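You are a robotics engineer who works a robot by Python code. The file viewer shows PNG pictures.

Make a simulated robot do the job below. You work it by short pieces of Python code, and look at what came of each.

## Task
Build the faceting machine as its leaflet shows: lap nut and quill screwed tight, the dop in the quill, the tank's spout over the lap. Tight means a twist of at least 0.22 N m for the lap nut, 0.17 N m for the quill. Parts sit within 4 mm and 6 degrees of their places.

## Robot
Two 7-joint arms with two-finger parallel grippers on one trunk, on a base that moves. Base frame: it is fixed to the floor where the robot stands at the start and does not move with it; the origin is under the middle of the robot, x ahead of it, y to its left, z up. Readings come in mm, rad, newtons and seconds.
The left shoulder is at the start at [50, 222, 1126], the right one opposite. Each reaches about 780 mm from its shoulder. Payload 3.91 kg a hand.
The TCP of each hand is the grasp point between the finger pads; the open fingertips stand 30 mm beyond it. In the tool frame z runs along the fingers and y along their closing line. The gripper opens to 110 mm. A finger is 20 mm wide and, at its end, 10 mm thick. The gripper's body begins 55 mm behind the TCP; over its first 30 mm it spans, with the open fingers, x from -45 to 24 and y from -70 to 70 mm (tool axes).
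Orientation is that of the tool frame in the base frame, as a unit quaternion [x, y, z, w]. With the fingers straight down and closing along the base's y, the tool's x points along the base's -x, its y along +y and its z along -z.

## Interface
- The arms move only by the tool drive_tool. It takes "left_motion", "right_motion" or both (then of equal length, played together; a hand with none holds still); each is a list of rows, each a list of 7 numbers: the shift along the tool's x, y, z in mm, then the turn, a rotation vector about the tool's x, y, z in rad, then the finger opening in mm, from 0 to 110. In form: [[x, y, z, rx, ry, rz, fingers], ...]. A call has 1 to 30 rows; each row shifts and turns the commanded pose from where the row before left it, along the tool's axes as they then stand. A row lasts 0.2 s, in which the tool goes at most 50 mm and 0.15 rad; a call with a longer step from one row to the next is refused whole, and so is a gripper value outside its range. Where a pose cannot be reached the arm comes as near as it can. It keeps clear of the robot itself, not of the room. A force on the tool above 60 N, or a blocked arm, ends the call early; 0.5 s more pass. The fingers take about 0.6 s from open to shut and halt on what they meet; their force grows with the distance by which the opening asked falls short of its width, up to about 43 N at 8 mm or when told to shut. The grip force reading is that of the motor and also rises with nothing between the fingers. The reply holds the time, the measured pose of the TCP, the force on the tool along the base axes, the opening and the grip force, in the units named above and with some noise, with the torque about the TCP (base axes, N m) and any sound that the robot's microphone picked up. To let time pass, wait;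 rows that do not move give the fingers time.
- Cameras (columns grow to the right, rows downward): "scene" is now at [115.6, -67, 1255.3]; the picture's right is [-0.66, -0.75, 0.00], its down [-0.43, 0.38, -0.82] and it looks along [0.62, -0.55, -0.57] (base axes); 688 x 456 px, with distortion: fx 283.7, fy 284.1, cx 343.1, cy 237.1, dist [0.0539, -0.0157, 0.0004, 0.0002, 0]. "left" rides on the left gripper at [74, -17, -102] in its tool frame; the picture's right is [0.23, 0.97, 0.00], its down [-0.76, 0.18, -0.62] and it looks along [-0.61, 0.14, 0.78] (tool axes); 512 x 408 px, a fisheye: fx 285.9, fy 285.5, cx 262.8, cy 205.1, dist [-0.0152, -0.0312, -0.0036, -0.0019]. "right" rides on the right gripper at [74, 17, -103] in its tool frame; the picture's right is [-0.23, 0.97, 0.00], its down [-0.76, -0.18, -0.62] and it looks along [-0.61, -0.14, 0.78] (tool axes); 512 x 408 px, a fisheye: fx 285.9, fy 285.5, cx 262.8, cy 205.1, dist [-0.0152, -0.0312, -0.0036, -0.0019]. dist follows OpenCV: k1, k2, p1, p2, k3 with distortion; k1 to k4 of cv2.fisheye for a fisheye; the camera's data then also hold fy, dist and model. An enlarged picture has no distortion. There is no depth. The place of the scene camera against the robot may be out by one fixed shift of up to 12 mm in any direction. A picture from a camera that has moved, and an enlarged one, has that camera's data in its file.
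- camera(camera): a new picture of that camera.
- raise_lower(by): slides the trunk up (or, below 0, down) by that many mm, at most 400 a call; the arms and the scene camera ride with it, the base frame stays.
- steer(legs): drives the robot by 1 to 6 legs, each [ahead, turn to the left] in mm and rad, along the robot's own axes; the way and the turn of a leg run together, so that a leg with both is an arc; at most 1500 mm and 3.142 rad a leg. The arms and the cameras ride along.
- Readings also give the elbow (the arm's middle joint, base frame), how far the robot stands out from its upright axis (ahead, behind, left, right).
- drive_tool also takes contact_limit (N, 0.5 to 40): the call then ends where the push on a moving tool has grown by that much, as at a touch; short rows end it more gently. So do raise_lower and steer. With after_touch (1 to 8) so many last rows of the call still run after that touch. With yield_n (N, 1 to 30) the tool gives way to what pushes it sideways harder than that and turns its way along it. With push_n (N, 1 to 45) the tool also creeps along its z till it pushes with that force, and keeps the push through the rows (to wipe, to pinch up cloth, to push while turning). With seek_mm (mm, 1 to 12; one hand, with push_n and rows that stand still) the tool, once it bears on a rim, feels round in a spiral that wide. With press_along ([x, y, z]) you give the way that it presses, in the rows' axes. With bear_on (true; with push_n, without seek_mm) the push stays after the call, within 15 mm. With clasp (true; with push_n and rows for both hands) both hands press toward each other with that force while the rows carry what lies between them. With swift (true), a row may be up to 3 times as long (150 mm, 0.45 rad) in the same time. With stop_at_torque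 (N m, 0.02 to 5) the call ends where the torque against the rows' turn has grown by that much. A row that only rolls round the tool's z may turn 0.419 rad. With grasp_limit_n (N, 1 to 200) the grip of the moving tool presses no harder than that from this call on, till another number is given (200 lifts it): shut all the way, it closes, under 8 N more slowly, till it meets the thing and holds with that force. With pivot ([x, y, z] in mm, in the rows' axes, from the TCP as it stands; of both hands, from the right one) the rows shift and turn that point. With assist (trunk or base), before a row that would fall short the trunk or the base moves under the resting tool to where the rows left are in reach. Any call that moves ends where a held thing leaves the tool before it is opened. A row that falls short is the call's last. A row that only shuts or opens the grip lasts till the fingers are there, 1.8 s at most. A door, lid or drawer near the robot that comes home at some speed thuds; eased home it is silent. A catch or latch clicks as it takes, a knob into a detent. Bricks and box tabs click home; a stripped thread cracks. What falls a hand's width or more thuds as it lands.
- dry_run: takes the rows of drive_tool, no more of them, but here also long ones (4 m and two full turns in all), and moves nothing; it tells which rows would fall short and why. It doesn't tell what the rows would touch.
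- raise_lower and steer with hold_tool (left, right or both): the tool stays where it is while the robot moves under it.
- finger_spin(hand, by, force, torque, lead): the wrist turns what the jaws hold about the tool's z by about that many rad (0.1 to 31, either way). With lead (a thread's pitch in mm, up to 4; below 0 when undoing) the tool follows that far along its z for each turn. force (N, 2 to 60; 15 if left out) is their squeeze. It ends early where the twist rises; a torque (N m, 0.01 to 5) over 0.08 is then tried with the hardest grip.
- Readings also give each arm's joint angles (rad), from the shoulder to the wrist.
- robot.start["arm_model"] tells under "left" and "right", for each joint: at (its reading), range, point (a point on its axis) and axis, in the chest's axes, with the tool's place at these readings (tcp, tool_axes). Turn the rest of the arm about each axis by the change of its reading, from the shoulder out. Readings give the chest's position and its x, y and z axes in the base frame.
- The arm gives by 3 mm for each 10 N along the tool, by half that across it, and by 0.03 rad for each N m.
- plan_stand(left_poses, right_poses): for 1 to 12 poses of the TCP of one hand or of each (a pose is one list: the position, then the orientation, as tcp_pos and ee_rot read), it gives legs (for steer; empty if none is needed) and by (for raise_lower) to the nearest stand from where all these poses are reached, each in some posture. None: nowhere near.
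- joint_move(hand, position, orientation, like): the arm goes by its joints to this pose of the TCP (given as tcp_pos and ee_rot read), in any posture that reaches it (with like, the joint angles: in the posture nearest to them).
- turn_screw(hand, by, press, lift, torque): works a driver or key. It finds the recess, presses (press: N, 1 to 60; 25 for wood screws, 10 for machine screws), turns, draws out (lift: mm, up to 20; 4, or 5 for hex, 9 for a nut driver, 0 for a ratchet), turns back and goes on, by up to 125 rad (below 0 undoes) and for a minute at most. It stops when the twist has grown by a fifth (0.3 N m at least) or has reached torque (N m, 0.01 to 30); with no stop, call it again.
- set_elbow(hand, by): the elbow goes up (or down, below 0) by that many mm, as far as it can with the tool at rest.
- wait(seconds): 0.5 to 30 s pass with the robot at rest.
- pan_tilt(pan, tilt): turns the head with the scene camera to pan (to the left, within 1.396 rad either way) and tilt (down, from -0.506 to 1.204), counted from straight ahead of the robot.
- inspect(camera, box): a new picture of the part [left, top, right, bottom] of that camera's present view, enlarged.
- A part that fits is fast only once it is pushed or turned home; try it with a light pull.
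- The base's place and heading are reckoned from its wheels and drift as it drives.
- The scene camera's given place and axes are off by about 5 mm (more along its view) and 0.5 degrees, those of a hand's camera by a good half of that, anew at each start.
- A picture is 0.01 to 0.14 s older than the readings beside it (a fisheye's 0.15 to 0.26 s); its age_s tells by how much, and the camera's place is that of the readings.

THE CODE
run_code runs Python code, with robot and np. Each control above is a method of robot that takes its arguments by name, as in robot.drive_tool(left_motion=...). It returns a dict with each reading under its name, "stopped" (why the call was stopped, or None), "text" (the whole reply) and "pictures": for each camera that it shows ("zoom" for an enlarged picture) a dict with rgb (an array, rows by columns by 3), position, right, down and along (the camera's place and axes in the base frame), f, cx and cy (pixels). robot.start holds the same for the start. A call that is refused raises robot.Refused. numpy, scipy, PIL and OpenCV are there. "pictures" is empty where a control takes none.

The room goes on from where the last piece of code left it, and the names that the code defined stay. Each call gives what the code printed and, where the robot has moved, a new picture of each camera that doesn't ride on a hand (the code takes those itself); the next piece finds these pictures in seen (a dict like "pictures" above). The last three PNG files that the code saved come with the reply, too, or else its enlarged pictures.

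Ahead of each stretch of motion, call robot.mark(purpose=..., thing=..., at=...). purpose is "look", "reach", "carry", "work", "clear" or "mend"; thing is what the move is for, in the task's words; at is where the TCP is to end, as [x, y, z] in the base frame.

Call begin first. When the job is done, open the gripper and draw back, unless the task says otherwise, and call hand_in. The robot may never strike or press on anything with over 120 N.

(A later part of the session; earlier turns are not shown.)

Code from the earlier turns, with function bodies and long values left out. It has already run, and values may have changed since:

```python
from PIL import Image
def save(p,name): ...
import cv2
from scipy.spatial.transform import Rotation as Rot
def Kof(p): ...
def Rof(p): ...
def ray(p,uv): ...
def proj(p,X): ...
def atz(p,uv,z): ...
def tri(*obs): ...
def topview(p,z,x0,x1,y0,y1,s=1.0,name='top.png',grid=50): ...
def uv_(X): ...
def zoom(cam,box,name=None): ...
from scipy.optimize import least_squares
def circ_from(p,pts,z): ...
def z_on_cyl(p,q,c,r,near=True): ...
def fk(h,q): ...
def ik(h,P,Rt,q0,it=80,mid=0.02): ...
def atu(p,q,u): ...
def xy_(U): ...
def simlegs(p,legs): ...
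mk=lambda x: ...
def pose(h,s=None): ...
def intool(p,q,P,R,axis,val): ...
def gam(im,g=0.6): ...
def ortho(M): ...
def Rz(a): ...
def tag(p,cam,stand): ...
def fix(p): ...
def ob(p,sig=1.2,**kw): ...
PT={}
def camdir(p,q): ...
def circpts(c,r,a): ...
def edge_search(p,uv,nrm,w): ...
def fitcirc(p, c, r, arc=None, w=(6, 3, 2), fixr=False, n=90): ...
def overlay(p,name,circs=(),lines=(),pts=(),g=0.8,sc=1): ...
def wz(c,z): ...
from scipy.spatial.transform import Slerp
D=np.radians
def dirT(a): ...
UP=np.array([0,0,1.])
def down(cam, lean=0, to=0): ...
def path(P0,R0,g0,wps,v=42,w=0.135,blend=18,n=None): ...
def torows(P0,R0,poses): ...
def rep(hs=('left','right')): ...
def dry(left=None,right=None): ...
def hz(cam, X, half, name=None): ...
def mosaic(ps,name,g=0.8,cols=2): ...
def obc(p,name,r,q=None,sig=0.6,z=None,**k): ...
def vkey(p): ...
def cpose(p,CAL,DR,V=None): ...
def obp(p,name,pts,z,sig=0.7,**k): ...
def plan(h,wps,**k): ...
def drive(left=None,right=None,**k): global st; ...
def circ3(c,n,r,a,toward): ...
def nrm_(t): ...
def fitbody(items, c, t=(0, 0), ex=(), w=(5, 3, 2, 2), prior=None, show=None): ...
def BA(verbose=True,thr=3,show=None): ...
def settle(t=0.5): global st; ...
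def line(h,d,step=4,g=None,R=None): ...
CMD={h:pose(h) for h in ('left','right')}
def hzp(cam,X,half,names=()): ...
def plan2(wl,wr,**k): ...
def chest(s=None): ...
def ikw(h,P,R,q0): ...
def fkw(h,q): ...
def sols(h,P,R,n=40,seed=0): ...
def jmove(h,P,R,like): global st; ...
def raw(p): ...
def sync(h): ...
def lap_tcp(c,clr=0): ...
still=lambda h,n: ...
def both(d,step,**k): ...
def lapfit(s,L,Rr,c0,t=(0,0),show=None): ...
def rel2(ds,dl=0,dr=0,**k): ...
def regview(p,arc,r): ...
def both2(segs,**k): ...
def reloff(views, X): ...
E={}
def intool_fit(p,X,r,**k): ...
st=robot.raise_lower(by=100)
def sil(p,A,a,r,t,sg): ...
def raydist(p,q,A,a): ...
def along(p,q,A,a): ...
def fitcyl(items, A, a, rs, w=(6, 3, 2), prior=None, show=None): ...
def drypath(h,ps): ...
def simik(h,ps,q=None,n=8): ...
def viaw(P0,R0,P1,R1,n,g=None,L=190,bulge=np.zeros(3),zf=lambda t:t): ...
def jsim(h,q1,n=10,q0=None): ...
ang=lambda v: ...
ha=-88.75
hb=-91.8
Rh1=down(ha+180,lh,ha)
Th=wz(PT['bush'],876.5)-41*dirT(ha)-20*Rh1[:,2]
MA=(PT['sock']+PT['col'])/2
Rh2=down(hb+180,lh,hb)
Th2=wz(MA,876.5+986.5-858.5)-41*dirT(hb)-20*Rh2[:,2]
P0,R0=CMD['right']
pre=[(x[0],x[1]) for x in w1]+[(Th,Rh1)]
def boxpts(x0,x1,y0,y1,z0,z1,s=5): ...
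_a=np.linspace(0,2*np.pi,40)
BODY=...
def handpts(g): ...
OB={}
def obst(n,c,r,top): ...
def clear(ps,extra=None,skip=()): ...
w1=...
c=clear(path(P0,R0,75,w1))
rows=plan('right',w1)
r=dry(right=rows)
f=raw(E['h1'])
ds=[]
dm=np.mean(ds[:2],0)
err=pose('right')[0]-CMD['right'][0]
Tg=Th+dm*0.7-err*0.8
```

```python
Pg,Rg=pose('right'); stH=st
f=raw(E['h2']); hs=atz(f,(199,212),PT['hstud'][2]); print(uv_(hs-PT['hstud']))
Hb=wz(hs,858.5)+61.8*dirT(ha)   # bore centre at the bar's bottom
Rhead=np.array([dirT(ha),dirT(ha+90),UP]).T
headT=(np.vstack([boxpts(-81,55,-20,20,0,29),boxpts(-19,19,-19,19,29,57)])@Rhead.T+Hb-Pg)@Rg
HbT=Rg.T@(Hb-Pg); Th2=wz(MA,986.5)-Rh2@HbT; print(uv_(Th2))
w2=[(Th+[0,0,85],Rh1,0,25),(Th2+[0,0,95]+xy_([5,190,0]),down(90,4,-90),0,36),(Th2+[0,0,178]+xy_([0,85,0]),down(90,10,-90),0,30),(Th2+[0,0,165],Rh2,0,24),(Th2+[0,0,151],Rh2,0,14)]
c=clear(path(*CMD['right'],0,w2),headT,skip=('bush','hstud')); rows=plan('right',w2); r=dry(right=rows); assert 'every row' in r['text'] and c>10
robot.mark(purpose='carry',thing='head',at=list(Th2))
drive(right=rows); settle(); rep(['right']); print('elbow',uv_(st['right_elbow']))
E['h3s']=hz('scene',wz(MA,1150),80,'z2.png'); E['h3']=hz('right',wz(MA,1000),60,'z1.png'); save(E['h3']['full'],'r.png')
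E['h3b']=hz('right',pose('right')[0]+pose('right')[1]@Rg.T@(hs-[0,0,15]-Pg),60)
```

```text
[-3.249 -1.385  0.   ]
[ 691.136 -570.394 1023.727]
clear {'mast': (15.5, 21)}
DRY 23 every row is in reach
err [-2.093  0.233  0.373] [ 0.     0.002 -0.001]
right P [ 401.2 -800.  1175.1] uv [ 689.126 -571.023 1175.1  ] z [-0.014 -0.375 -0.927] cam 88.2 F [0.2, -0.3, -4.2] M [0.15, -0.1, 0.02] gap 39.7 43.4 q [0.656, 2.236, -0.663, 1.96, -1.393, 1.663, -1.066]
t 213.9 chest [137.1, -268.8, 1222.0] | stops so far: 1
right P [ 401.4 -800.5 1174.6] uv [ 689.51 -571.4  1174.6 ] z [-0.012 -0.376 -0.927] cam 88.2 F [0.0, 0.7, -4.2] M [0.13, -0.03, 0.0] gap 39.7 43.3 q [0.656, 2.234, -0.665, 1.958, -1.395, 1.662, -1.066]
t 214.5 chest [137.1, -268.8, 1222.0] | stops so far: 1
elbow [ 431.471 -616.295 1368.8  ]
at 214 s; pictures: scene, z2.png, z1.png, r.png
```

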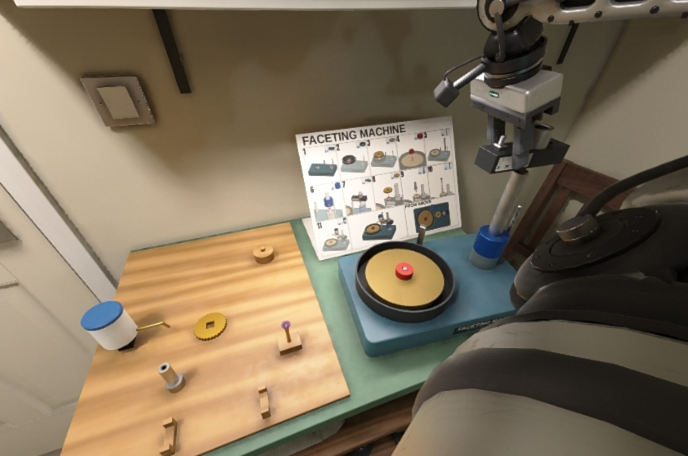

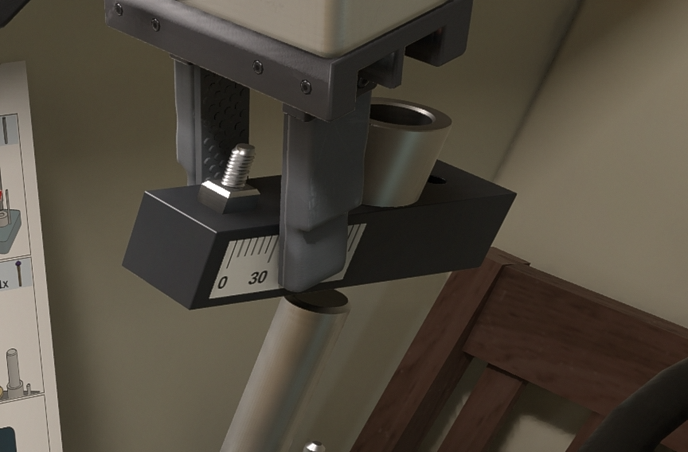

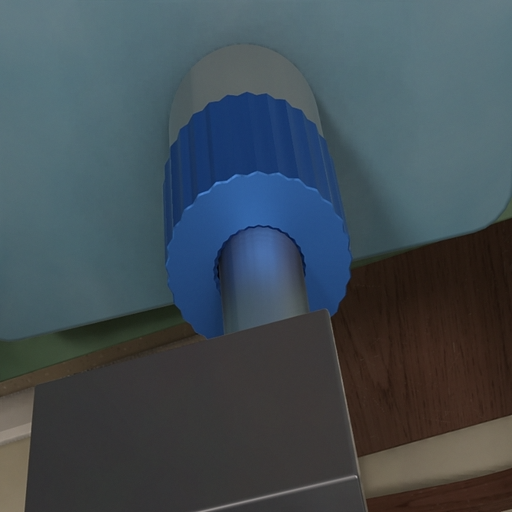

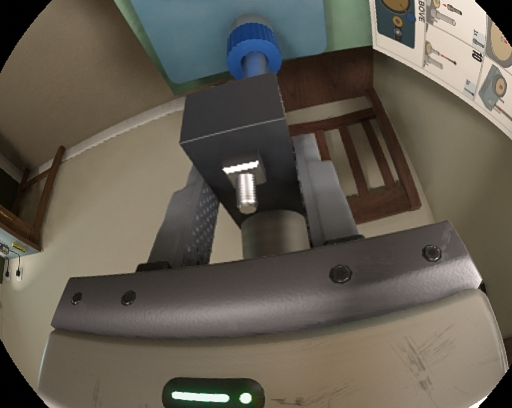

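```python
O_=wz(PT['bush'],858); HM={n:Rhead.T@(PT[n]-O_) for n in ('hFL','hBL','hFR','hBR','hstud','bush','hhole')}; print(HM)
fs=fix(E['h3s']); fh=fix(E['h3']); fb=fix(E['h3b'])
mt,r,e=fitcirc(fs,atz(fs,(318,297),1121.7),10.4,arc=[(-100,130)],fixr=True,w=(4,2,2)); print('mast top',uv_(mt),e,uv_(MA))
cc,r,e=fitcirc(fh,PT['col'],27.1,arc=[(-130,130)],w=(6,3,2)); print('collar by hand',uv_(cc),r,e)
fs['position']=fs['position']+wz(MA,1121.7)-(lambda o,d:o+d*((wz(MA,1121.7)-o)@d))(*ray(fs,proj(fs,mt)[0]))
sh_=PT['col']-(lambda o,d:o+d*((PT['col']-o)@d))(*ray(fh,proj(fh,cc)[0])); fh['position']=fh['position']+sh_; fb['position']=fb['position']+sh_
qs=proj(fb,atz(fix(E['h3']['full']),(248.5,209),1187))[0]; cs,_,_=fitcirc(fb,atz(fb,qs,1187),3.3,w=(8,4,2))
def headfit(feats,x0):
    def res(x):
        R=Rot.from_rotvec(x[3:6]).as_matrix()@Rhead
        return np.concatenate([(proj(p,x[:3]+R@(HM[n[:-1]]-[0,0,x[6]] if n.endswith('_') else HM[n]))[0]-q) for p,n,q in feats])
    s=least_squares(res,x0,loss='soft_l1',x_scale='jac'); R=Rot.from_rotvec(s.x[3:6]).as_matrix()@Rhead
    print('bore bottom',uv_(s.x[:3]),'off',uv_(s.x[:3]-MA),'up',np.degrees(uv_(R[:,2])[:2]),'yaw',ang(R[:,0]),'h',s.x[6],np.round(s.fun,1)); return s.x,R
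xh,Rr=headfit([(fs,'hFL',(218,233)),(fs,'hBL',(145,191)),(fs,'hFL_',(191,310)),(fs,'hBL_',(122,264)),(fs,'hFR',(517,194)),(fs,'hFR_',(482,266)),(fs,'hstud',(245,147)),(fs,'bush',(404,114)),
 (fh,'hFL_',(34,386)),(fh,'hBL_',(330,309)),(fh,'hBL',(358,476)),(fb,'hstud',proj(fb,cs)[0])],np.r_[wz(MA,1137),0,0,D(hb-ha),30])
```

```text
{'hFL': array([-81.41 , -19.494,  29.546]), 'hBL': array([-81.44 ,  19.558,  29.456]), 'hFR': array([ 54.188, -19.764,  29.498]), 'hBR': array([53.902, 19.54 , 29.474]), 'hstud': array([-61.763,  -0.041,  50.822]), 'bush': array([ 0.   ,  0.   , 57.296]), 'hhole': array([34.01 ,  0.089, 29.512])}
mast top [ 688.153 -620.063 1121.7  ] 0.16171845042808047 [ 688.322 -620.718  963.676]
collar by hand [ 688.645 -621.779  985.705] 27.71156444850677 0.49622889319056296
bore bottom [ 687.279 -617.802 1136.73 ] off [ -1.043   2.916 173.054] up [-0.018 -0.296] yaw -92.22732221984448 h 29.898078534400025 [ -5.3  -1.7  -2.2  -0.1  -5.8  -0.7  -2.3   1.7   1.6  -0.4  -1.2   2.2  -2.1  -0.  -12.2  -0.2   7.3   0.4  -2.5   5.8  -1.    7.   -0.1  -1.1]
at 214 s; pictures: none, as the robot has not moved
```

```python
fs=fix(E['h3s']); fh=fix(E['h3']); fb=fix(E['h3b'])
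cbu,r,e=fitcirc(fs,atz(fs,(395,113),1194),18.5,arc=[(-20,190)],fixr=True,w=(5,3,2)); print(proj(fs,cbu),e)
SF=[(fs,'hFL',(218,233)),(fs,'hBL',(145,191)),(fs,'hFL_',(191,310)),(fs,'hBL_',(122,264)),(fs,'hFR',(517,194)),(fs,'hFR_',(482,266)),(fs,'hstud',(245,147)),(fs,'bush',proj(fs,cbu)[0])]
HF=[(fh,'hFL_',(34,386)),(fh,'hBL_',(330,309)),(fh,'hBL',(358,476)),(fb,'hstud',proj(fb,cs)[0])]
headfit(SF,xh); xh,Rr=headfit(SF+HF,xh)
P,R=pose('right'); print('by kinematics',uv_(P+R@HbT))
```

```text
[[392.899 112.971]] 0.23331562717785226
bore bottom [ 684.657 -614.28  1137.734] off [ -3.664   6.438 174.057] up [ 0.04 -0.73] yaw -90.80530202804599 h 28.67674630149104 [-0.  -0.5 -0.4  0.9 -0.4 -1.6 -0.3  0.7  0.8 -0.4 -0.9 -0.2  1.5  0.2  0.2  0.6]
bore bottom [ 687.766 -618.117 1136.427] off [ -0.555   2.601 172.751] up [-0.025 -0.417] yaw -91.72726795404436 h 29.36315981823371 [-2.6 -1.7 -0.6 -0.1 -2.9 -2.  -0.5  0.5  1.  -0.9 -1.1  0.4 -0.2 -0.1 -0.5  0.6  2.1 -0.4 -8.   2.6 -7.8  1.   0.4 -0.8]
by kinematics [ 686.645 -621.775 1137.447]
at 214 s; pictures: none, as the robot has not moved
```

```python
E['h3c']=tag(zoom('right',[160,65,330,255]),'right',6)
im=gam(E['h3c']['rgb'],0.6); Image.fromarray(cv2.resize(im,None,fx=2,fy=2,interpolation=cv2.INTER_CUBIC)).save('z1.png')
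E['h3d']=hz('scene',wz(MA,1145),57); Image.fromarray(cv2.resize(gam(E['h3d']['rgb'],0.6),None,fx=2,fy=2,interpolation=cv2.INTER_CUBIC)).save('z2.png')
```

```text
at 214 s; pictures: z1.png, z2.png
```

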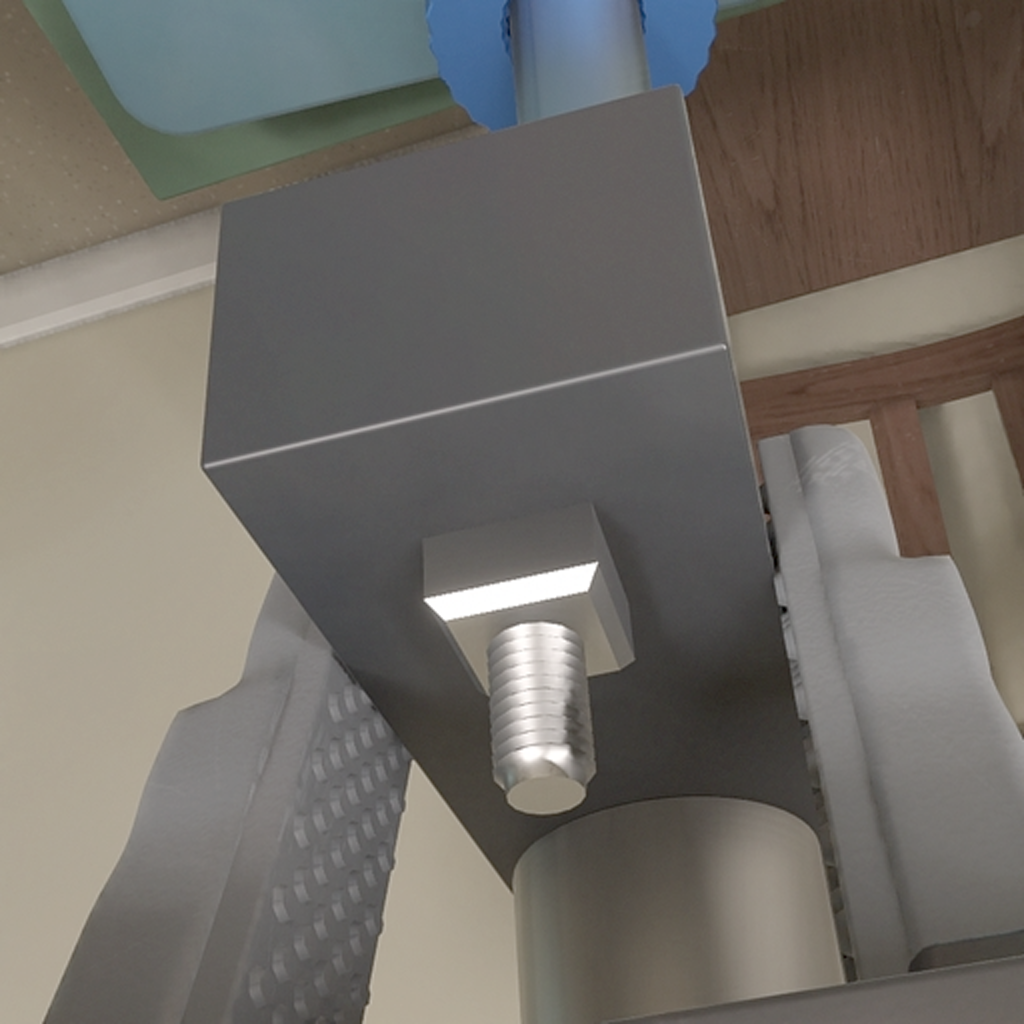

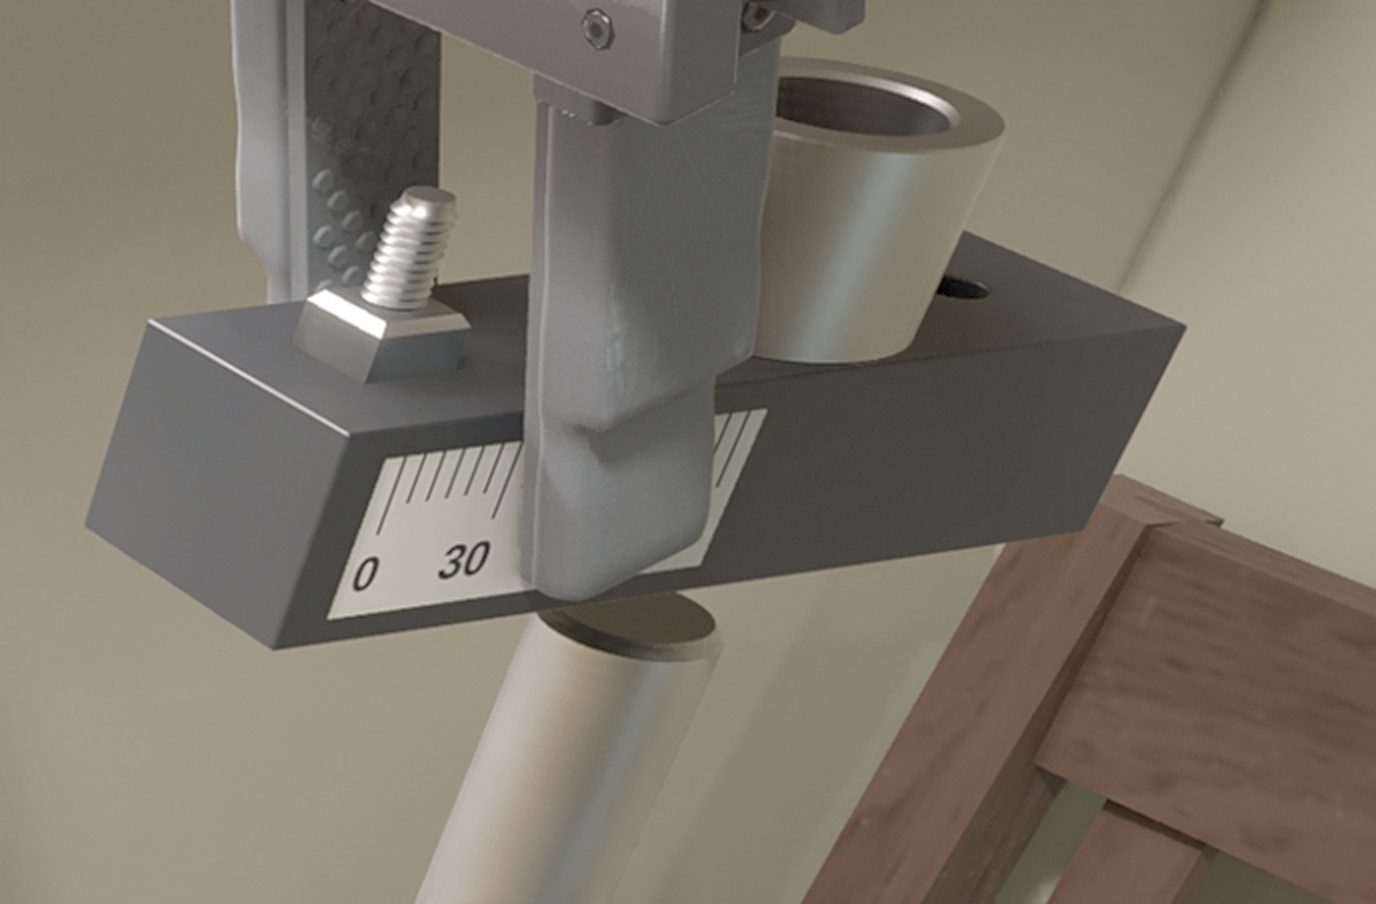

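```python
HM.update(hFL=np.array([-81.8,-19.8,29.8]),hBL=np.array([-81.8,19.8,29.8]),hFR=np.array([53.8,-19.8,29.8]),hBR=np.array([53.8,19.8,29.8]),hstud=np.array([-62,0,51.3]),bush=np.array([0,0,57.7]),hhole=np.array([34,0,30.]))
fc=fix(E['h3c']); fd=fix(E['h3d']); h2=lambda q:(np.array(q)+0.5)/2-0.5
SF=[(fd,n,h2(q)) for n,q in [('hFL',(349,435)),('hBL',(150,320)),('hFL_',(274,649)),('hBL_',(85,526)),('hFR',(1186,326)),('hFR_',(1084,529)),('hstud',(429,193))]]
HF=[(fc,n,h2(q)) for n,q in [('hFL',(204,467)),('hBL',(727,346)),('hFL_',(223,204)),('hBL_',(680,86)),('hstud',(546,795))]]
headfit(SF,xh); headfit(HF,xh); xh,Rr=headfit(SF+HF,xh)
overlay(fc,'z1.png',[(xh[:3]+Rr@[0,0,30],19)],sc=2,g=0.6)
print(uv_(fitcirc(fd,mt,10.45,arc=[(-100,130)],fixr=True,w=(4,2,2))[0]))
fitcyl([(fh,5,25,0)],wz(MA,990),UP,[12.5],w=(4,2),prior=lambda A,a,r:np.r_[a[:2]*1e4,(uv_(A-MA)[1])*10]);
```

```text
bore bottom [ 688.601 -619.57  1135.521] off [  0.28    1.148 171.844] up [ 0.128 -0.413] yaw -91.50133943746222 h 29.482411302011087 [ 0.3 -0.5 -0.7  0.2 -0.2 -0.3  0.  -0.1  0.3 -0.5 -0.2  0.3  0.4  1.8]
bore bottom [ 688.17  -618.14  1137.707] off [ -0.151   2.577 174.031] up [0.244 0.109] yaw -91.77949486968649 h 29.7593177969016 [-1.1  0.2  0.3  0.3  0.4  0.  -0.1  0.   0.3 -0.6]
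bore bottom [ 688.144 -618.864 1135.877] off [ -0.178   1.854 172.201] up [ 0.152 -0.445] yaw -91.55348108384693 h 29.647453196297494 [-0.4 -1.1 -1.4 -0.5 -1.1 -0.2 -0.9 -0.   0.5 -0.7 -0.3  0.8 -0.1  1.1  0.6  0.2 -2.2  0.7  1.1  0.7 -1.9  0.7 -0.1 -3.5]
[ 688.009 -620.139 1121.7  ]
cyl [ 689.2   -620.718  990.   ] [-0.  0.  1.] [12.472] med 0.22045626435237198
at 214 s; pictures: z1.png
```

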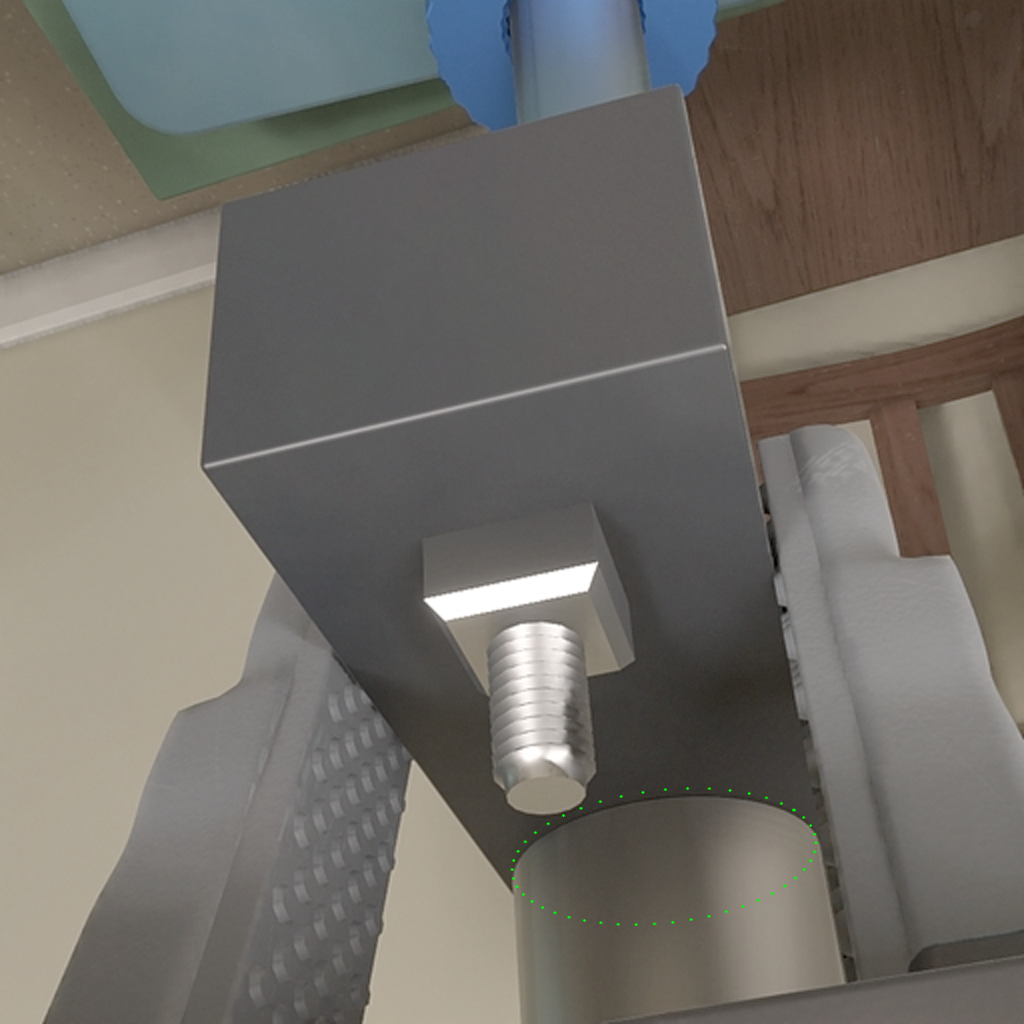

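```python
robot.mark(purpose='carry',thing='head',at=list(Th2))
drive(right=line('right',xy_([0.5,-1.7,-7]),11)+line('right',[0,0,-146],6),contact_limit=9); settle(); rep(['right'])
E['h4s']=hz('scene',wz(MA,1020),70,'z2.png'); E['h4']=hz('right',wz(MA,990),80); save(E['h4']['full'],'r.png')
```

```text
err [-1.167 -0.009  2.073] [-0.008  0.001 -0.   ]
right P [ 401.9 -802.  1023.8] uv [ 690.571 -572.572 1023.8  ] z [-0.01  -0.382 -0.924] cam 88.1 F [0.0, -3.2, 2.8] M [-0.03, 0.08, -0.05] gap 39.8 43.4 q [0.585, 2.072, -1.021, 2.051, -1.67, 1.312, -0.838]
t 220.8 chest [136.8, -268.4, 1222.1] | stops so far: 1
right P [ 401.9 -802.  1023.8] uv [ 690.571 -572.572 1023.8  ] z [-0.01  -0.382 -0.924] cam 88.1 F [-0.3, -3.0, 3.3] M [-0.03, 0.04, -0.02] gap 39.7 42.6 q [0.585, 2.073, -1.019, 2.053, -1.67, 1.312, -0.838]
t 221.4 chest [136.8, -268.5, 1222.0] | stops so far: 1
at 221 s; pictures: scene, z2.png, r.png
```

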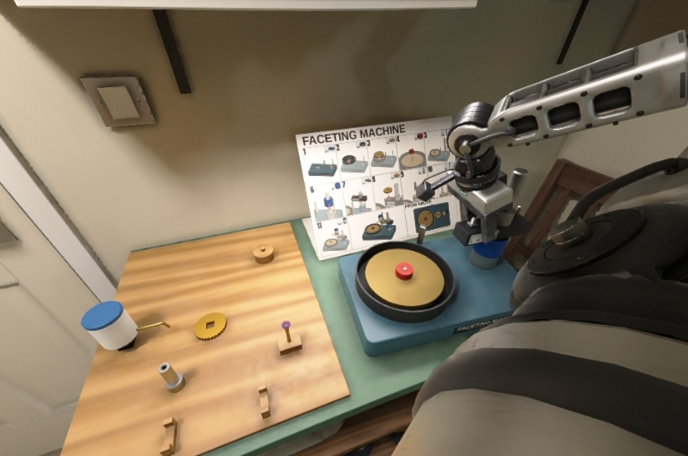

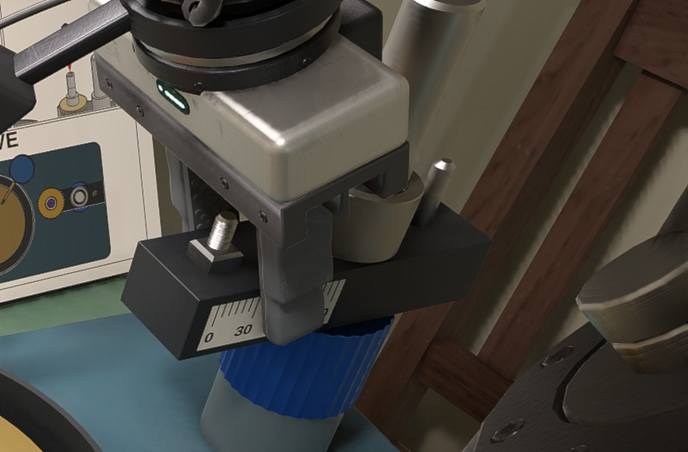

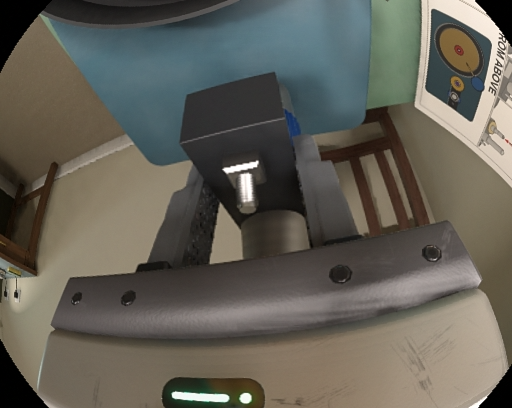

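```python
for n in ('bush','hstud'): OB.pop(n)
SQ=wz(MA,1016)-62*dirT(hb)
obst('bush',MA,19.3,1044); obst('hstud',SQ,5,1038)
for i,t in enumerate((-70,-50,-30,20,40)): obst('bar%d'%i,MA+t*dirT(hb),21,1016)
ga=np.mean([ang(PT['g1']-PT['g2']),ang(PT['g4']-PT['g3']),ang(PT['g3']-PT['g2'])-90,ang(PT['g4']-PT['g1'])-90]); print('gear square',ga,uv_(PT['gear']))
Rg1=down(90+ga,7,-90+ga); Tg=wz(PT['gear'],860.5)-30*Rg1[:,2]
P0,R0=CMD['right']
robot.mark(purpose='clear',thing='head',at=list(P0-60*R0[:,2]))
drive(right=[[0,0,0,0,0,0,58]]); sync('right'); P0,R0=CMD['right']
w1=[(P0-55*R0[:,2],R0,60,25),(xy_([712,-350,1075]),down(90,8,-90),66),(Tg+[0,0,85],Rg1,72),(Tg+[0,0,28],Rg1,72,25)]
c=clear(path(P0,R0,58,w1)); rows=plan('right',w1); r=dry(right=rows); assert 'every row' in r['text'] and c>5
robot.mark(purpose='reach',thing='index gear',at=list(Tg))
drive(right=rows); settle()
E['g1']=hz('right',PT['gear'],65,'z1.png'); save(E['g1']['full'],'r.png')
```

```text
gear square 1.563818706695705 [737.49  -49.31  865.733]
err [-1.067 -0.409  2.273] [-0.005  0.003 -0.001]
right P [ 402.  -802.4 1024. ] uv [ 690.824 -572.898 1024.   ] z [-0.013 -0.38  -0.925] cam 88.2 F [-0.5, 0.5, 0.4] M [0.04, 0.01, -0.01] gap 57.8 0.0 q [0.585, 2.073, -1.021, 2.049, -1.665, 1.311, -0.841]
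t 222.8 chest [136.9, -268.5, 1222.0] | stops so far: 1
clear {'mast': (15.8, 0), 'collar': (24.5, 0), 'tank': (38.5, 17), 'bush': (22.0, 0), 'hstud': (23.1, 0), 'bar0': (10.5, 0), 'bar1': (7.1, 0), 'bar2': (7.1, 0), 'bar3': (36.5, 0)}
DRY 19 every row is in reach
err [-0.629  1.032 -1.376] [-0.002 -0.     0.   ]
right P [ 656.1 -337.4  916.9] uv [736.4   -44.964 916.9  ] z [ 0.005 -0.123 -0.992] cam 91.6 F [0.3, -1.1, -0.7] M [0.01, 0.01, -0.01] gap 71.5 0.0 q [1.246, 0.375, -1.433, 1.253, -1.888, 1.613, -0.202]
t 227.3 chest [136.9, -268.4, 1222.1] | stops so far: 1
at 228 s; pictures: scene, z1.png, r.png
```

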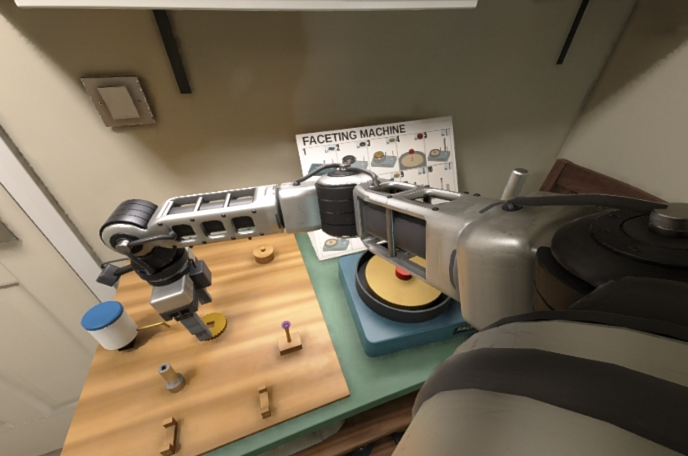

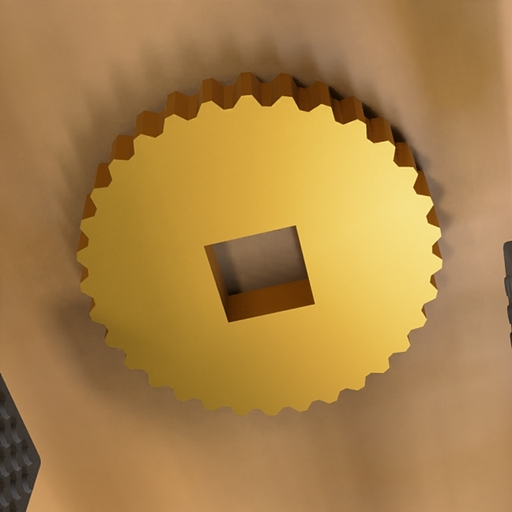

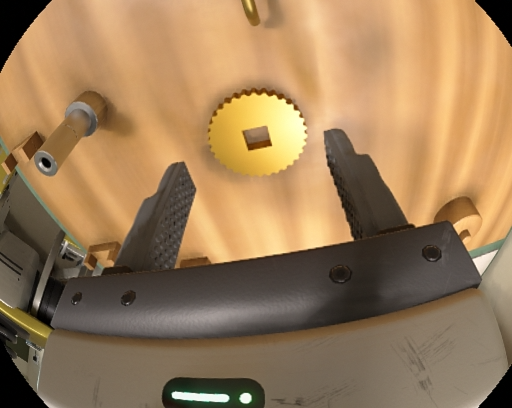

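```python
def sq(f,qs,z):
    G=np.array([atz(f,q,z) for q in qs]); a=np.mean([(ang(G[(i+1)%4]-G[i])+45)%90-45 for i in range(4)]); print('square',uv_(G.mean(0)),'yaw',round(a,2),np.linalg.norm(G-np.roll(G,1,0),axis=1)); return G.mean(0),a,G
f=raw(E['g1']); gc,a,G=sq(f,[(204,246),(296,225),(315,304),(228,323)],PT['gear'][2])
print('bottom',z_on_cyl(f,(231,293),G[3],0),z_on_cyl(f,(309,277),G[2],0),'R',np.linalg.norm(atz(f,(77,259),gc[2])-gc),np.linalg.norm(atz(f,(442,262),gc[2])-gc))
E['q0']=hz('right',PT['quill']-[0,0,25],48,'z3.png')
err=pose('right')[0]-CMD['right'][0]
Tg=wz(gc,860.5)-26*Rg1[:,2]; Tg[2]=860.5+29.8; Tg=Tg-wz(err,0)*0.8
drive(right=plan('right',[(Tg+[0,0,6],Rg1,68,15)]))
drive(right=line('right',[0,0,-10],1.3),contact_limit=3); settle(); rep(['right'])
E['g2']=hz('right',PT['gear'],80,'z1.png')
```

```text
square [737.726 -49.24  865.733] yaw 1.34 [14.845 14.776 14.81  14.858]
bottom [ 646.235 -346.197  856.761] [ 659.134 -351.201  857.5  ] R 29.1425284585255 29.08666487491227
err [ 0.208  1.66  -0.6  ] [-0.002 -0.     0.   ]
right P [ 657.5 -338.   895.7] uv [737.923 -44.95  895.7  ] z [ 0.005 -0.123 -0.992] cam 91.6 F [0.4, -0.2, -0.8] M [0.0, -0.04, 0.01] gap 67.6 0.1 q [1.216, 0.363, -1.449, 1.216, -1.908, 1.569, -0.22]
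t 229.0 chest [136.9, -268.4, 1222.1] | stops so far: 1
right P [ 657.9 -338.6  888.9] uv [738.53  -45.338 888.9  ] z [ 0.005 -0.123 -0.992] cam 91.6 F [-0.5, 0.0, 0.8] M [0.01, -0.01, -0.01] gap 67.7 0.1 q [1.206, 0.358, -1.454, 1.203, -1.915, 1.555, -0.223]
t 231.2 chest [136.8, -268.4, 1222.1] | stops so far: 1 | stopped in row 8 (right hand): the force on the tool changed by as much as was asked; the commanded pose now lies on the row's line, as far along as the tool got
right P [ 658.  -338.7  889. ] uv [738.662 -45.39  889.   ] z [ 0.005 -0.123 -0.992] cam 91.6 F [-0.3, -0.3, 0.1] M [-0.03, 0.0, 0.01] gap 67.7 0.0 q [1.206, 0.358, -1.454, 1.203, -1.915, 1.555, -0.223]
t 231.8 chest [136.9, -268.4, 1222.1] | stops so far: 1
at 232 s; pictures: scene, z3.png, z1.png
```

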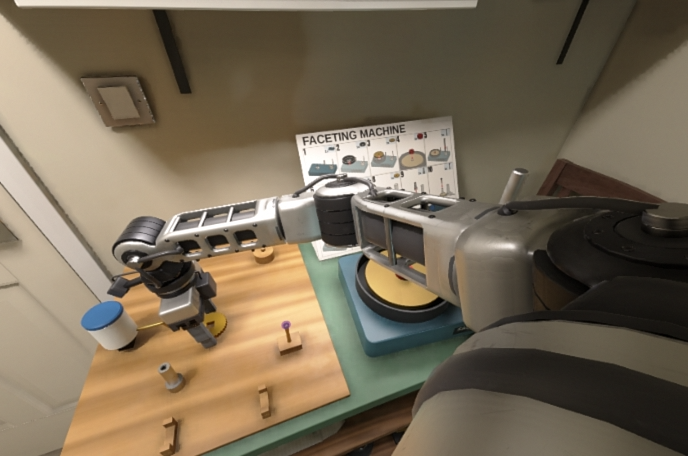

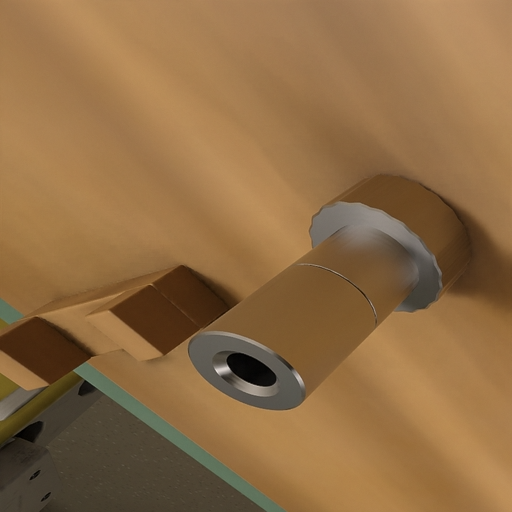

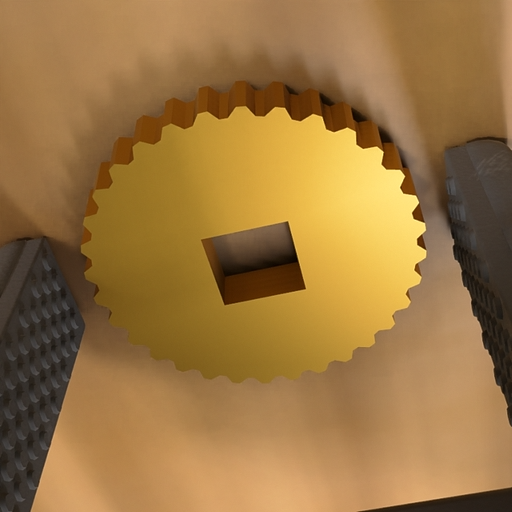

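```python
drive(right=[[0,0,-0.6,0,0,0,64],[0,0,0,0,0,0,0]],grasp_limit_n=28); assert 52<st['right_finger_gap']<60
settle(); Pg,Rg=pose('right'); E['g3']=hz('right',PT['gear'],50,'z3.png')
gT=Rg.T@(wz(Pg+26*Rg[:,2],858)-Pg)
Rg2=down(hb+180,7,hb); Tg2=SQ-Rg2@gT
w2=[(Pg+[0,0,70],Rg1,0,25),(Tg2+[0,0,55]+xy_([5,110,0]),Rg2,0,40),(Tg2+[0,0,52],Rg2,0,28),(Tg2+[0,0,32],Rg2,0,14)]
gearT=(np.c_[29*np.cos(_a),29*np.sin(_a),0*_a])@Rg+gT
c=clear(path(*CMD['right'],58,[x[:2]+(58,)+x[3:] for x in w2+[(Tg2,Rg2,0,14)]]),gearT,skip=['bar0','bar1','bar2']); rows=plan('right',w2); r=dry(right=rows); assert 'every row' in r['text'] and c>5
robot.mark(purpose='carry',thing='index gear',at=list(Tg2))
drive(right=rows); settle(); rep(['right'])
E['g4']=hz('right',SQ+[0,0,25],75,'z1.png'); E['g4s']=hz('scene',SQ+[0,0,20],57,'z2.png')
```

```text
err [ 0.073 -0.269 -0.595] [0. 0. 0.]
right P [ 658.  -338.8  888.9] uv [738.702 -45.481 888.9  ] z [ 0.005 -0.123 -0.992] cam 91.6 F [-0.3, -0.2, 0.5] M [0.0, -0.01, 0.0] gap 55.9 16.8 q [1.206, 0.358, -1.454, 1.203, -1.915, 1.555, -0.223]
t 232.5 chest [136.9, -268.4, 1222.1] | stops so far: 1
clear {'mast': (12.7, 20), 'collar': (29.5, 21), 'tank': (17.7, 0), 'bush': (13.7, 19), 'hstud': (24.0, 21), 'bar3': (32.0, 21)}
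DRY 21 every row is in reach
err [ 0.149 -1.527 -1.705] [ 0.004 -0.001 -0.002]
right P [ 408.7 -787.9 1077.2] uv [ 691.125 -556.928 1077.2  ] z [-0.005 -0.117 -0.993] cam 88.1 F [0.3, 0.0, -0.5] M [0.01, -0.01, 0.0] gap 55.3 24.5 q [1.363, 2.035, -1.299, 1.983, -1.553, 1.67, -1.058]
t 237.7 chest [136.2, -267.8, 1221.8] | stops so far: 1
right P [ 408.5 -787.9 1077. ] uv [ 690.942 -557.008 1077.   ] z [-0.005 -0.117 -0.993] cam 88.1 F [-0.4, -0.3, -0.2] M [0.01, 0.01, 0.01] gap 55.3 25.2 q [1.363, 2.037, -1.3, 1.983, -1.553, 1.669, -1.058]
t 238.2 chest [136.1, -267.7, 1221.8] | stops so far: 1
at 238 s; pictures: scene, z3.png, z1.png, z2.png
```

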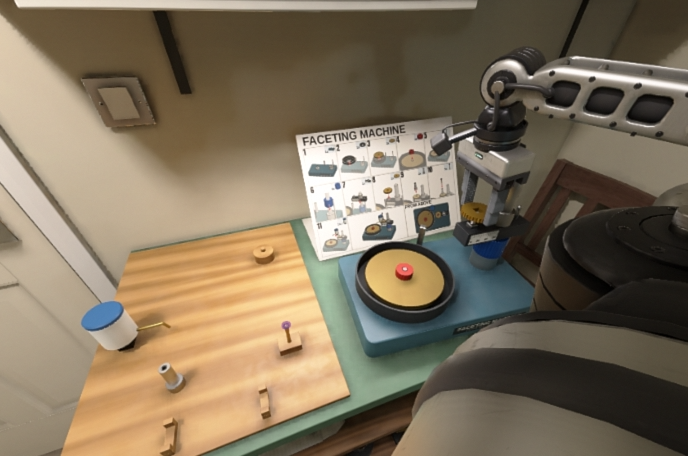

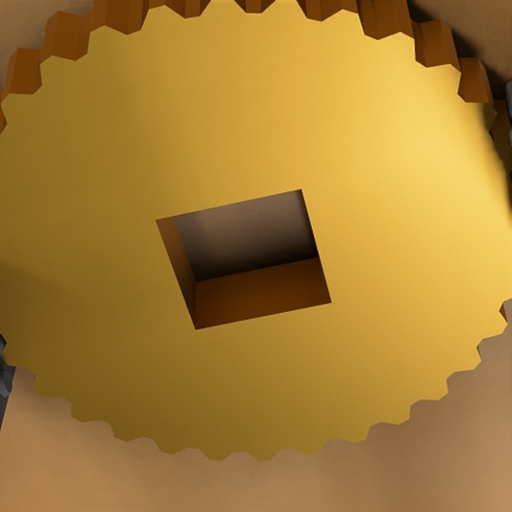

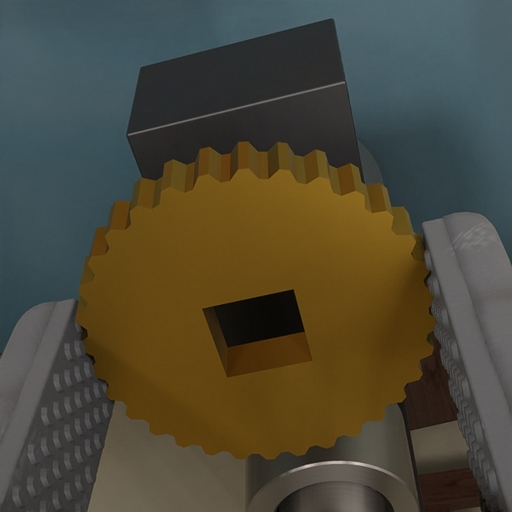

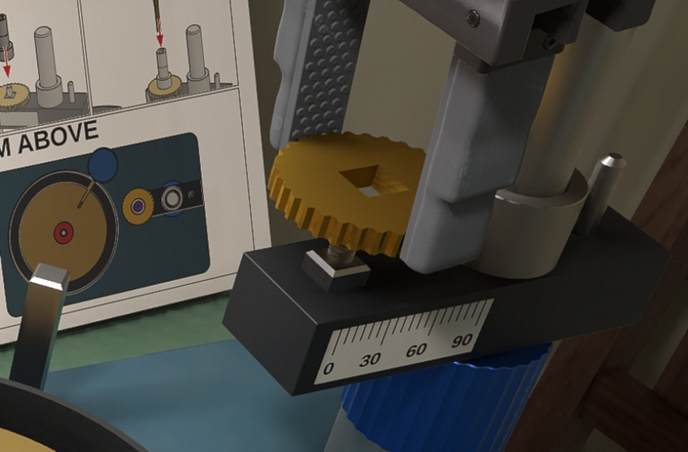

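```python
fh=fix(E['g4']); fs=fix(E['g4s'])
SF=[(fs,n,q) for n,q in [('hFL',(317,324)),('hBL',(244,252)),('hFL_',(294,395)),('hBL_',(222,322)),('hFR',(671,251))]]
HF=[(fh,n,q) for n,q in [('hFL',(127,135)),('hBL',(346,82)),('hFL_',(141,67)),('hBL_',(333,18))]]
x0=xh.copy(); x0[2]=986; xh2,Rr2=headfit(SF+HF,x0); SQ=xh2[:3]+Rr2@[-62,0,30]; print('square base',uv_(SQ))
qh=[(203,307),(293,289),(312,360),(227,377)]; qs=[(371,197),(340,171),(377,164),(408,188)]
T_=[tri((fh,a),(fs,b)) for a,b in zip(qh,qs)]; print([(uv_(t[0]),t[1]) for t in T_]); gz=np.mean([t[0][2] for t in T_])
gc,a,G=sq(fh,qh,gz); print('off',uv_(gc-SQ)); gc2,a2,_=sq(fh,qh,pose('right')[0][2]-888.9+865.8); print('off',uv_(gc2-SQ)); sq(fs,qs,gz);
```

```text
bore bottom [ 689.579 -621.569  985.97 ] off [ 1.258 -0.851 22.294] up [-0.128 -0.346] yaw -91.22202394051729 h 29.339025164052522 [ 2.7 -0.7  1.  -0.4 -0.2 -0.1  0.9 -0.2  0.7  0.3  1.  -0.4 -1.4 -2.1  0.7  0.4 -0.1 -1.1]
square base [ 690.835 -559.765 1016.347]
[(array([ 682.175, -553.819, 1053.486]), [0.1, 0.1]), (array([ 696.895, -554.042, 1053.785]), [0.1, 0.1]), (array([ 696.606, -568.011, 1054.031]), [0.6, 0.6]), (array([ 681.933, -567.415, 1054.428]), [0.4, 0.4])]
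square [ 689.303 -561.157 1053.933] yaw -2.19 [14.965 14.559 14.751 14.787]
off [-1.531 -1.391 37.586]
square [ 689.297 -561.181 1053.9  ] yaw -2.19 [14.969 14.564 14.755 14.791]
off [-1.538 -1.416 37.553]
square [ 689.277 -560.434 1053.933] yaw 0.14 [14.008 14.996 13.548 14.164]
at 238 s; pictures: none, as the robot has not moved
```

```python
P0,R0=CMD['right']; R1=Rz(D(0.9))@R0; P1=P0+xy_([1.5,1.2,-7])
ps=[(P1,R1,0)]+[(P1-[0,0,d],R1,0) for d in (5,10,13,15,17,19,21,23,24.5,26)]
drive(right=torows(P0,R0,ps),contact_limit=5); settle(); rep(['right'])
E['g5']=hz('right',SQ+[0,0,10],75,'z1.png'); E['g5s']=hz('scene',SQ+[0,0,10],57,'z2.png')
```

```text
right P [ 410.7 -786.7 1048. ] uv [ 692.473 -555.025 1048.   ] z [-0.003 -0.116 -0.993] cam 88.9 F [-0.8, -0.5, 1.0] M [0.02, -0.04, 0.0] gap 55.3 25.4 q [1.36, 2.032, -1.396, 1.991, -1.593, 1.576, -1.058]
t 241.1 chest [136.0, -267.6, 1221.3] | stops so far: 1 | stopped in row 11 (right hand): the force on the tool changed by as much as was asked; the commanded pose now lies on the row's line, as far along as the tool got
right P [ 410.7 -786.7 1048. ] uv [ 692.473 -555.025 1048.   ] z [-0.003 -0.116 -0.993] cam 88.9 F [-0.2, -0.8, 1.1] M [-0.03, 0.0, -0.02] gap 55.3 24.9 q [1.36, 2.032, -1.396, 1.991, -1.592, 1.576, -1.058]
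t 241.6 chest [136.1, -267.6, 1221.4] | stops so far: 1
at 242 s; pictures: scene, z1.png, z2.png
```

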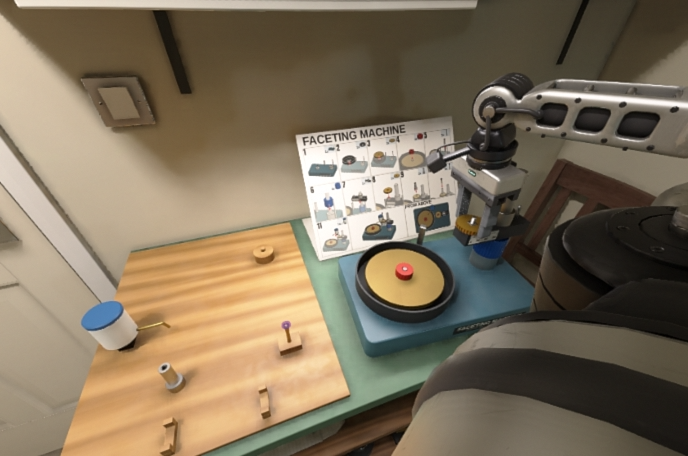

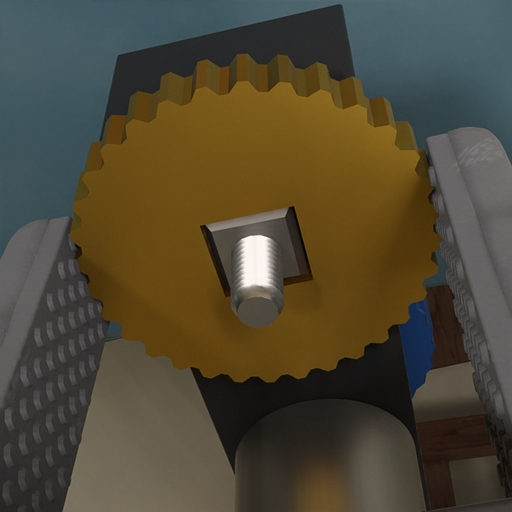

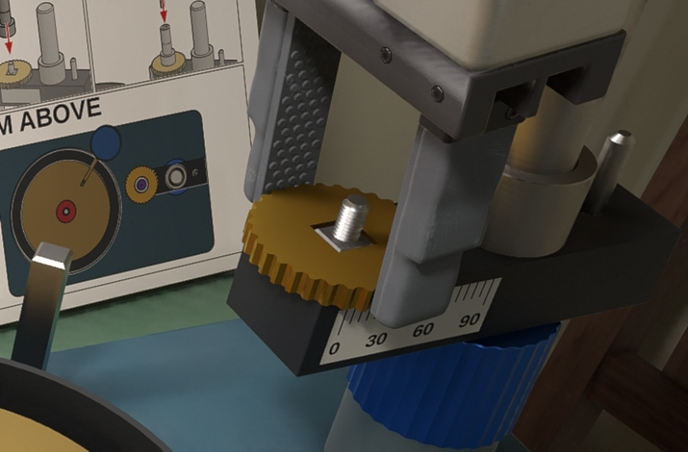

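```python
ob(E['g5'],stud2=(258,312)); ob(E['g5s'],stud2=(356,200)); ob(E['q0'],quill=(246,370))
BA(False,show=['stud2','quill'])
P0,R0=CMD['right']
robot.mark(purpose='clear',thing='index gear',at=list(P0-45*R0[:,2]))
drive(right=[[0,0,0,0,0,0,70]],grasp_limit_n=200); P0,R0=CMD['right']
obst('gear',PT['stud2'],29,1025)
Rq1=down(140); Tq1=wz(PT['quill'],917)
w1=[(P0-45*R0[:,2],R0,70,25),(xy_([690,-350,1080]),down(108),55),(Tq1+[0,0,95],Rq1,40),(Tq1+[0,0,45],Rq1,40,25)]
c=clear(path(P0,R0,70,w1)); rows=plan('right',w1); r=dry(right=rows); assert 'every row' in r['text'] and c>4
robot.mark(purpose='reach',thing='quill',at=list(Tq1))
drive(right=rows); settle()
E['q1']=hz('right',PT['quill']-[0,0,20],50,'z1.png'); save(E['q1']['full'],'r.png'); E['q1s']=hz('scene',PT['quill'],57,'z2.png')
```

```text
rms 0.5309119698110847
  out hFL scene 5 [-0.429  3.32 ]
quill [ 586.343 -258.76   914.864] [640.901  -1.029 914.864] [0.5 0.5 0.5]
stud2 [ 408.112 -789.62  1037.359] [ 691.278 -558.739 1037.359] [0.8 1.1 1.2]
err [-1.3 -0.2 -2.3] [0. 0. 0.]
right P [ 409.4 -786.9 1045.7] uv [ 691.363 -555.731 1045.7  ] z [-0.003 -0.116 -0.993] cam 88.9 F [1.0, -1.0, 0.1] M [0.02, -0.02, -0.02] gap 69.4 0.0 q [1.36, 2.032, -1.4, 1.993, -1.593, 1.571, -1.056]
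t 242.2 chest [136.1, -267.7, 1221.4] | stops so far: 1
clear {'mast': (14.0, 0), 'quill': (19.2, 17), 'hstud': (27.9, 0), 'bar0': (15.1, 0), 'bar1': (16.5, 0), 'bar2': (22.1, 0), 'gear': (5.1, 0)}
DRY 19 every row is in reach
err [-3.143  1.26  -1.2  ] [-0.001 -0.002  0.005]
right P [ 583.2 -257.5  960.8] uv [637.516  -1.14  960.8  ] z [ 0.002 -0.    -1.   ] cam 140.3 F [0.4, -0.4, 0.2] M [-0.01, 0.03, -0.01] gap 39.5 0.1 q [1.306, 0.34, -1.463, 1.574, -1.82, 1.592, -0.705]
t 246.5 chest [136.1, -267.7, 1221.7] | stops so far: 1
at 247 s; pictures: scene, z1.png, r.png, z2.png
```

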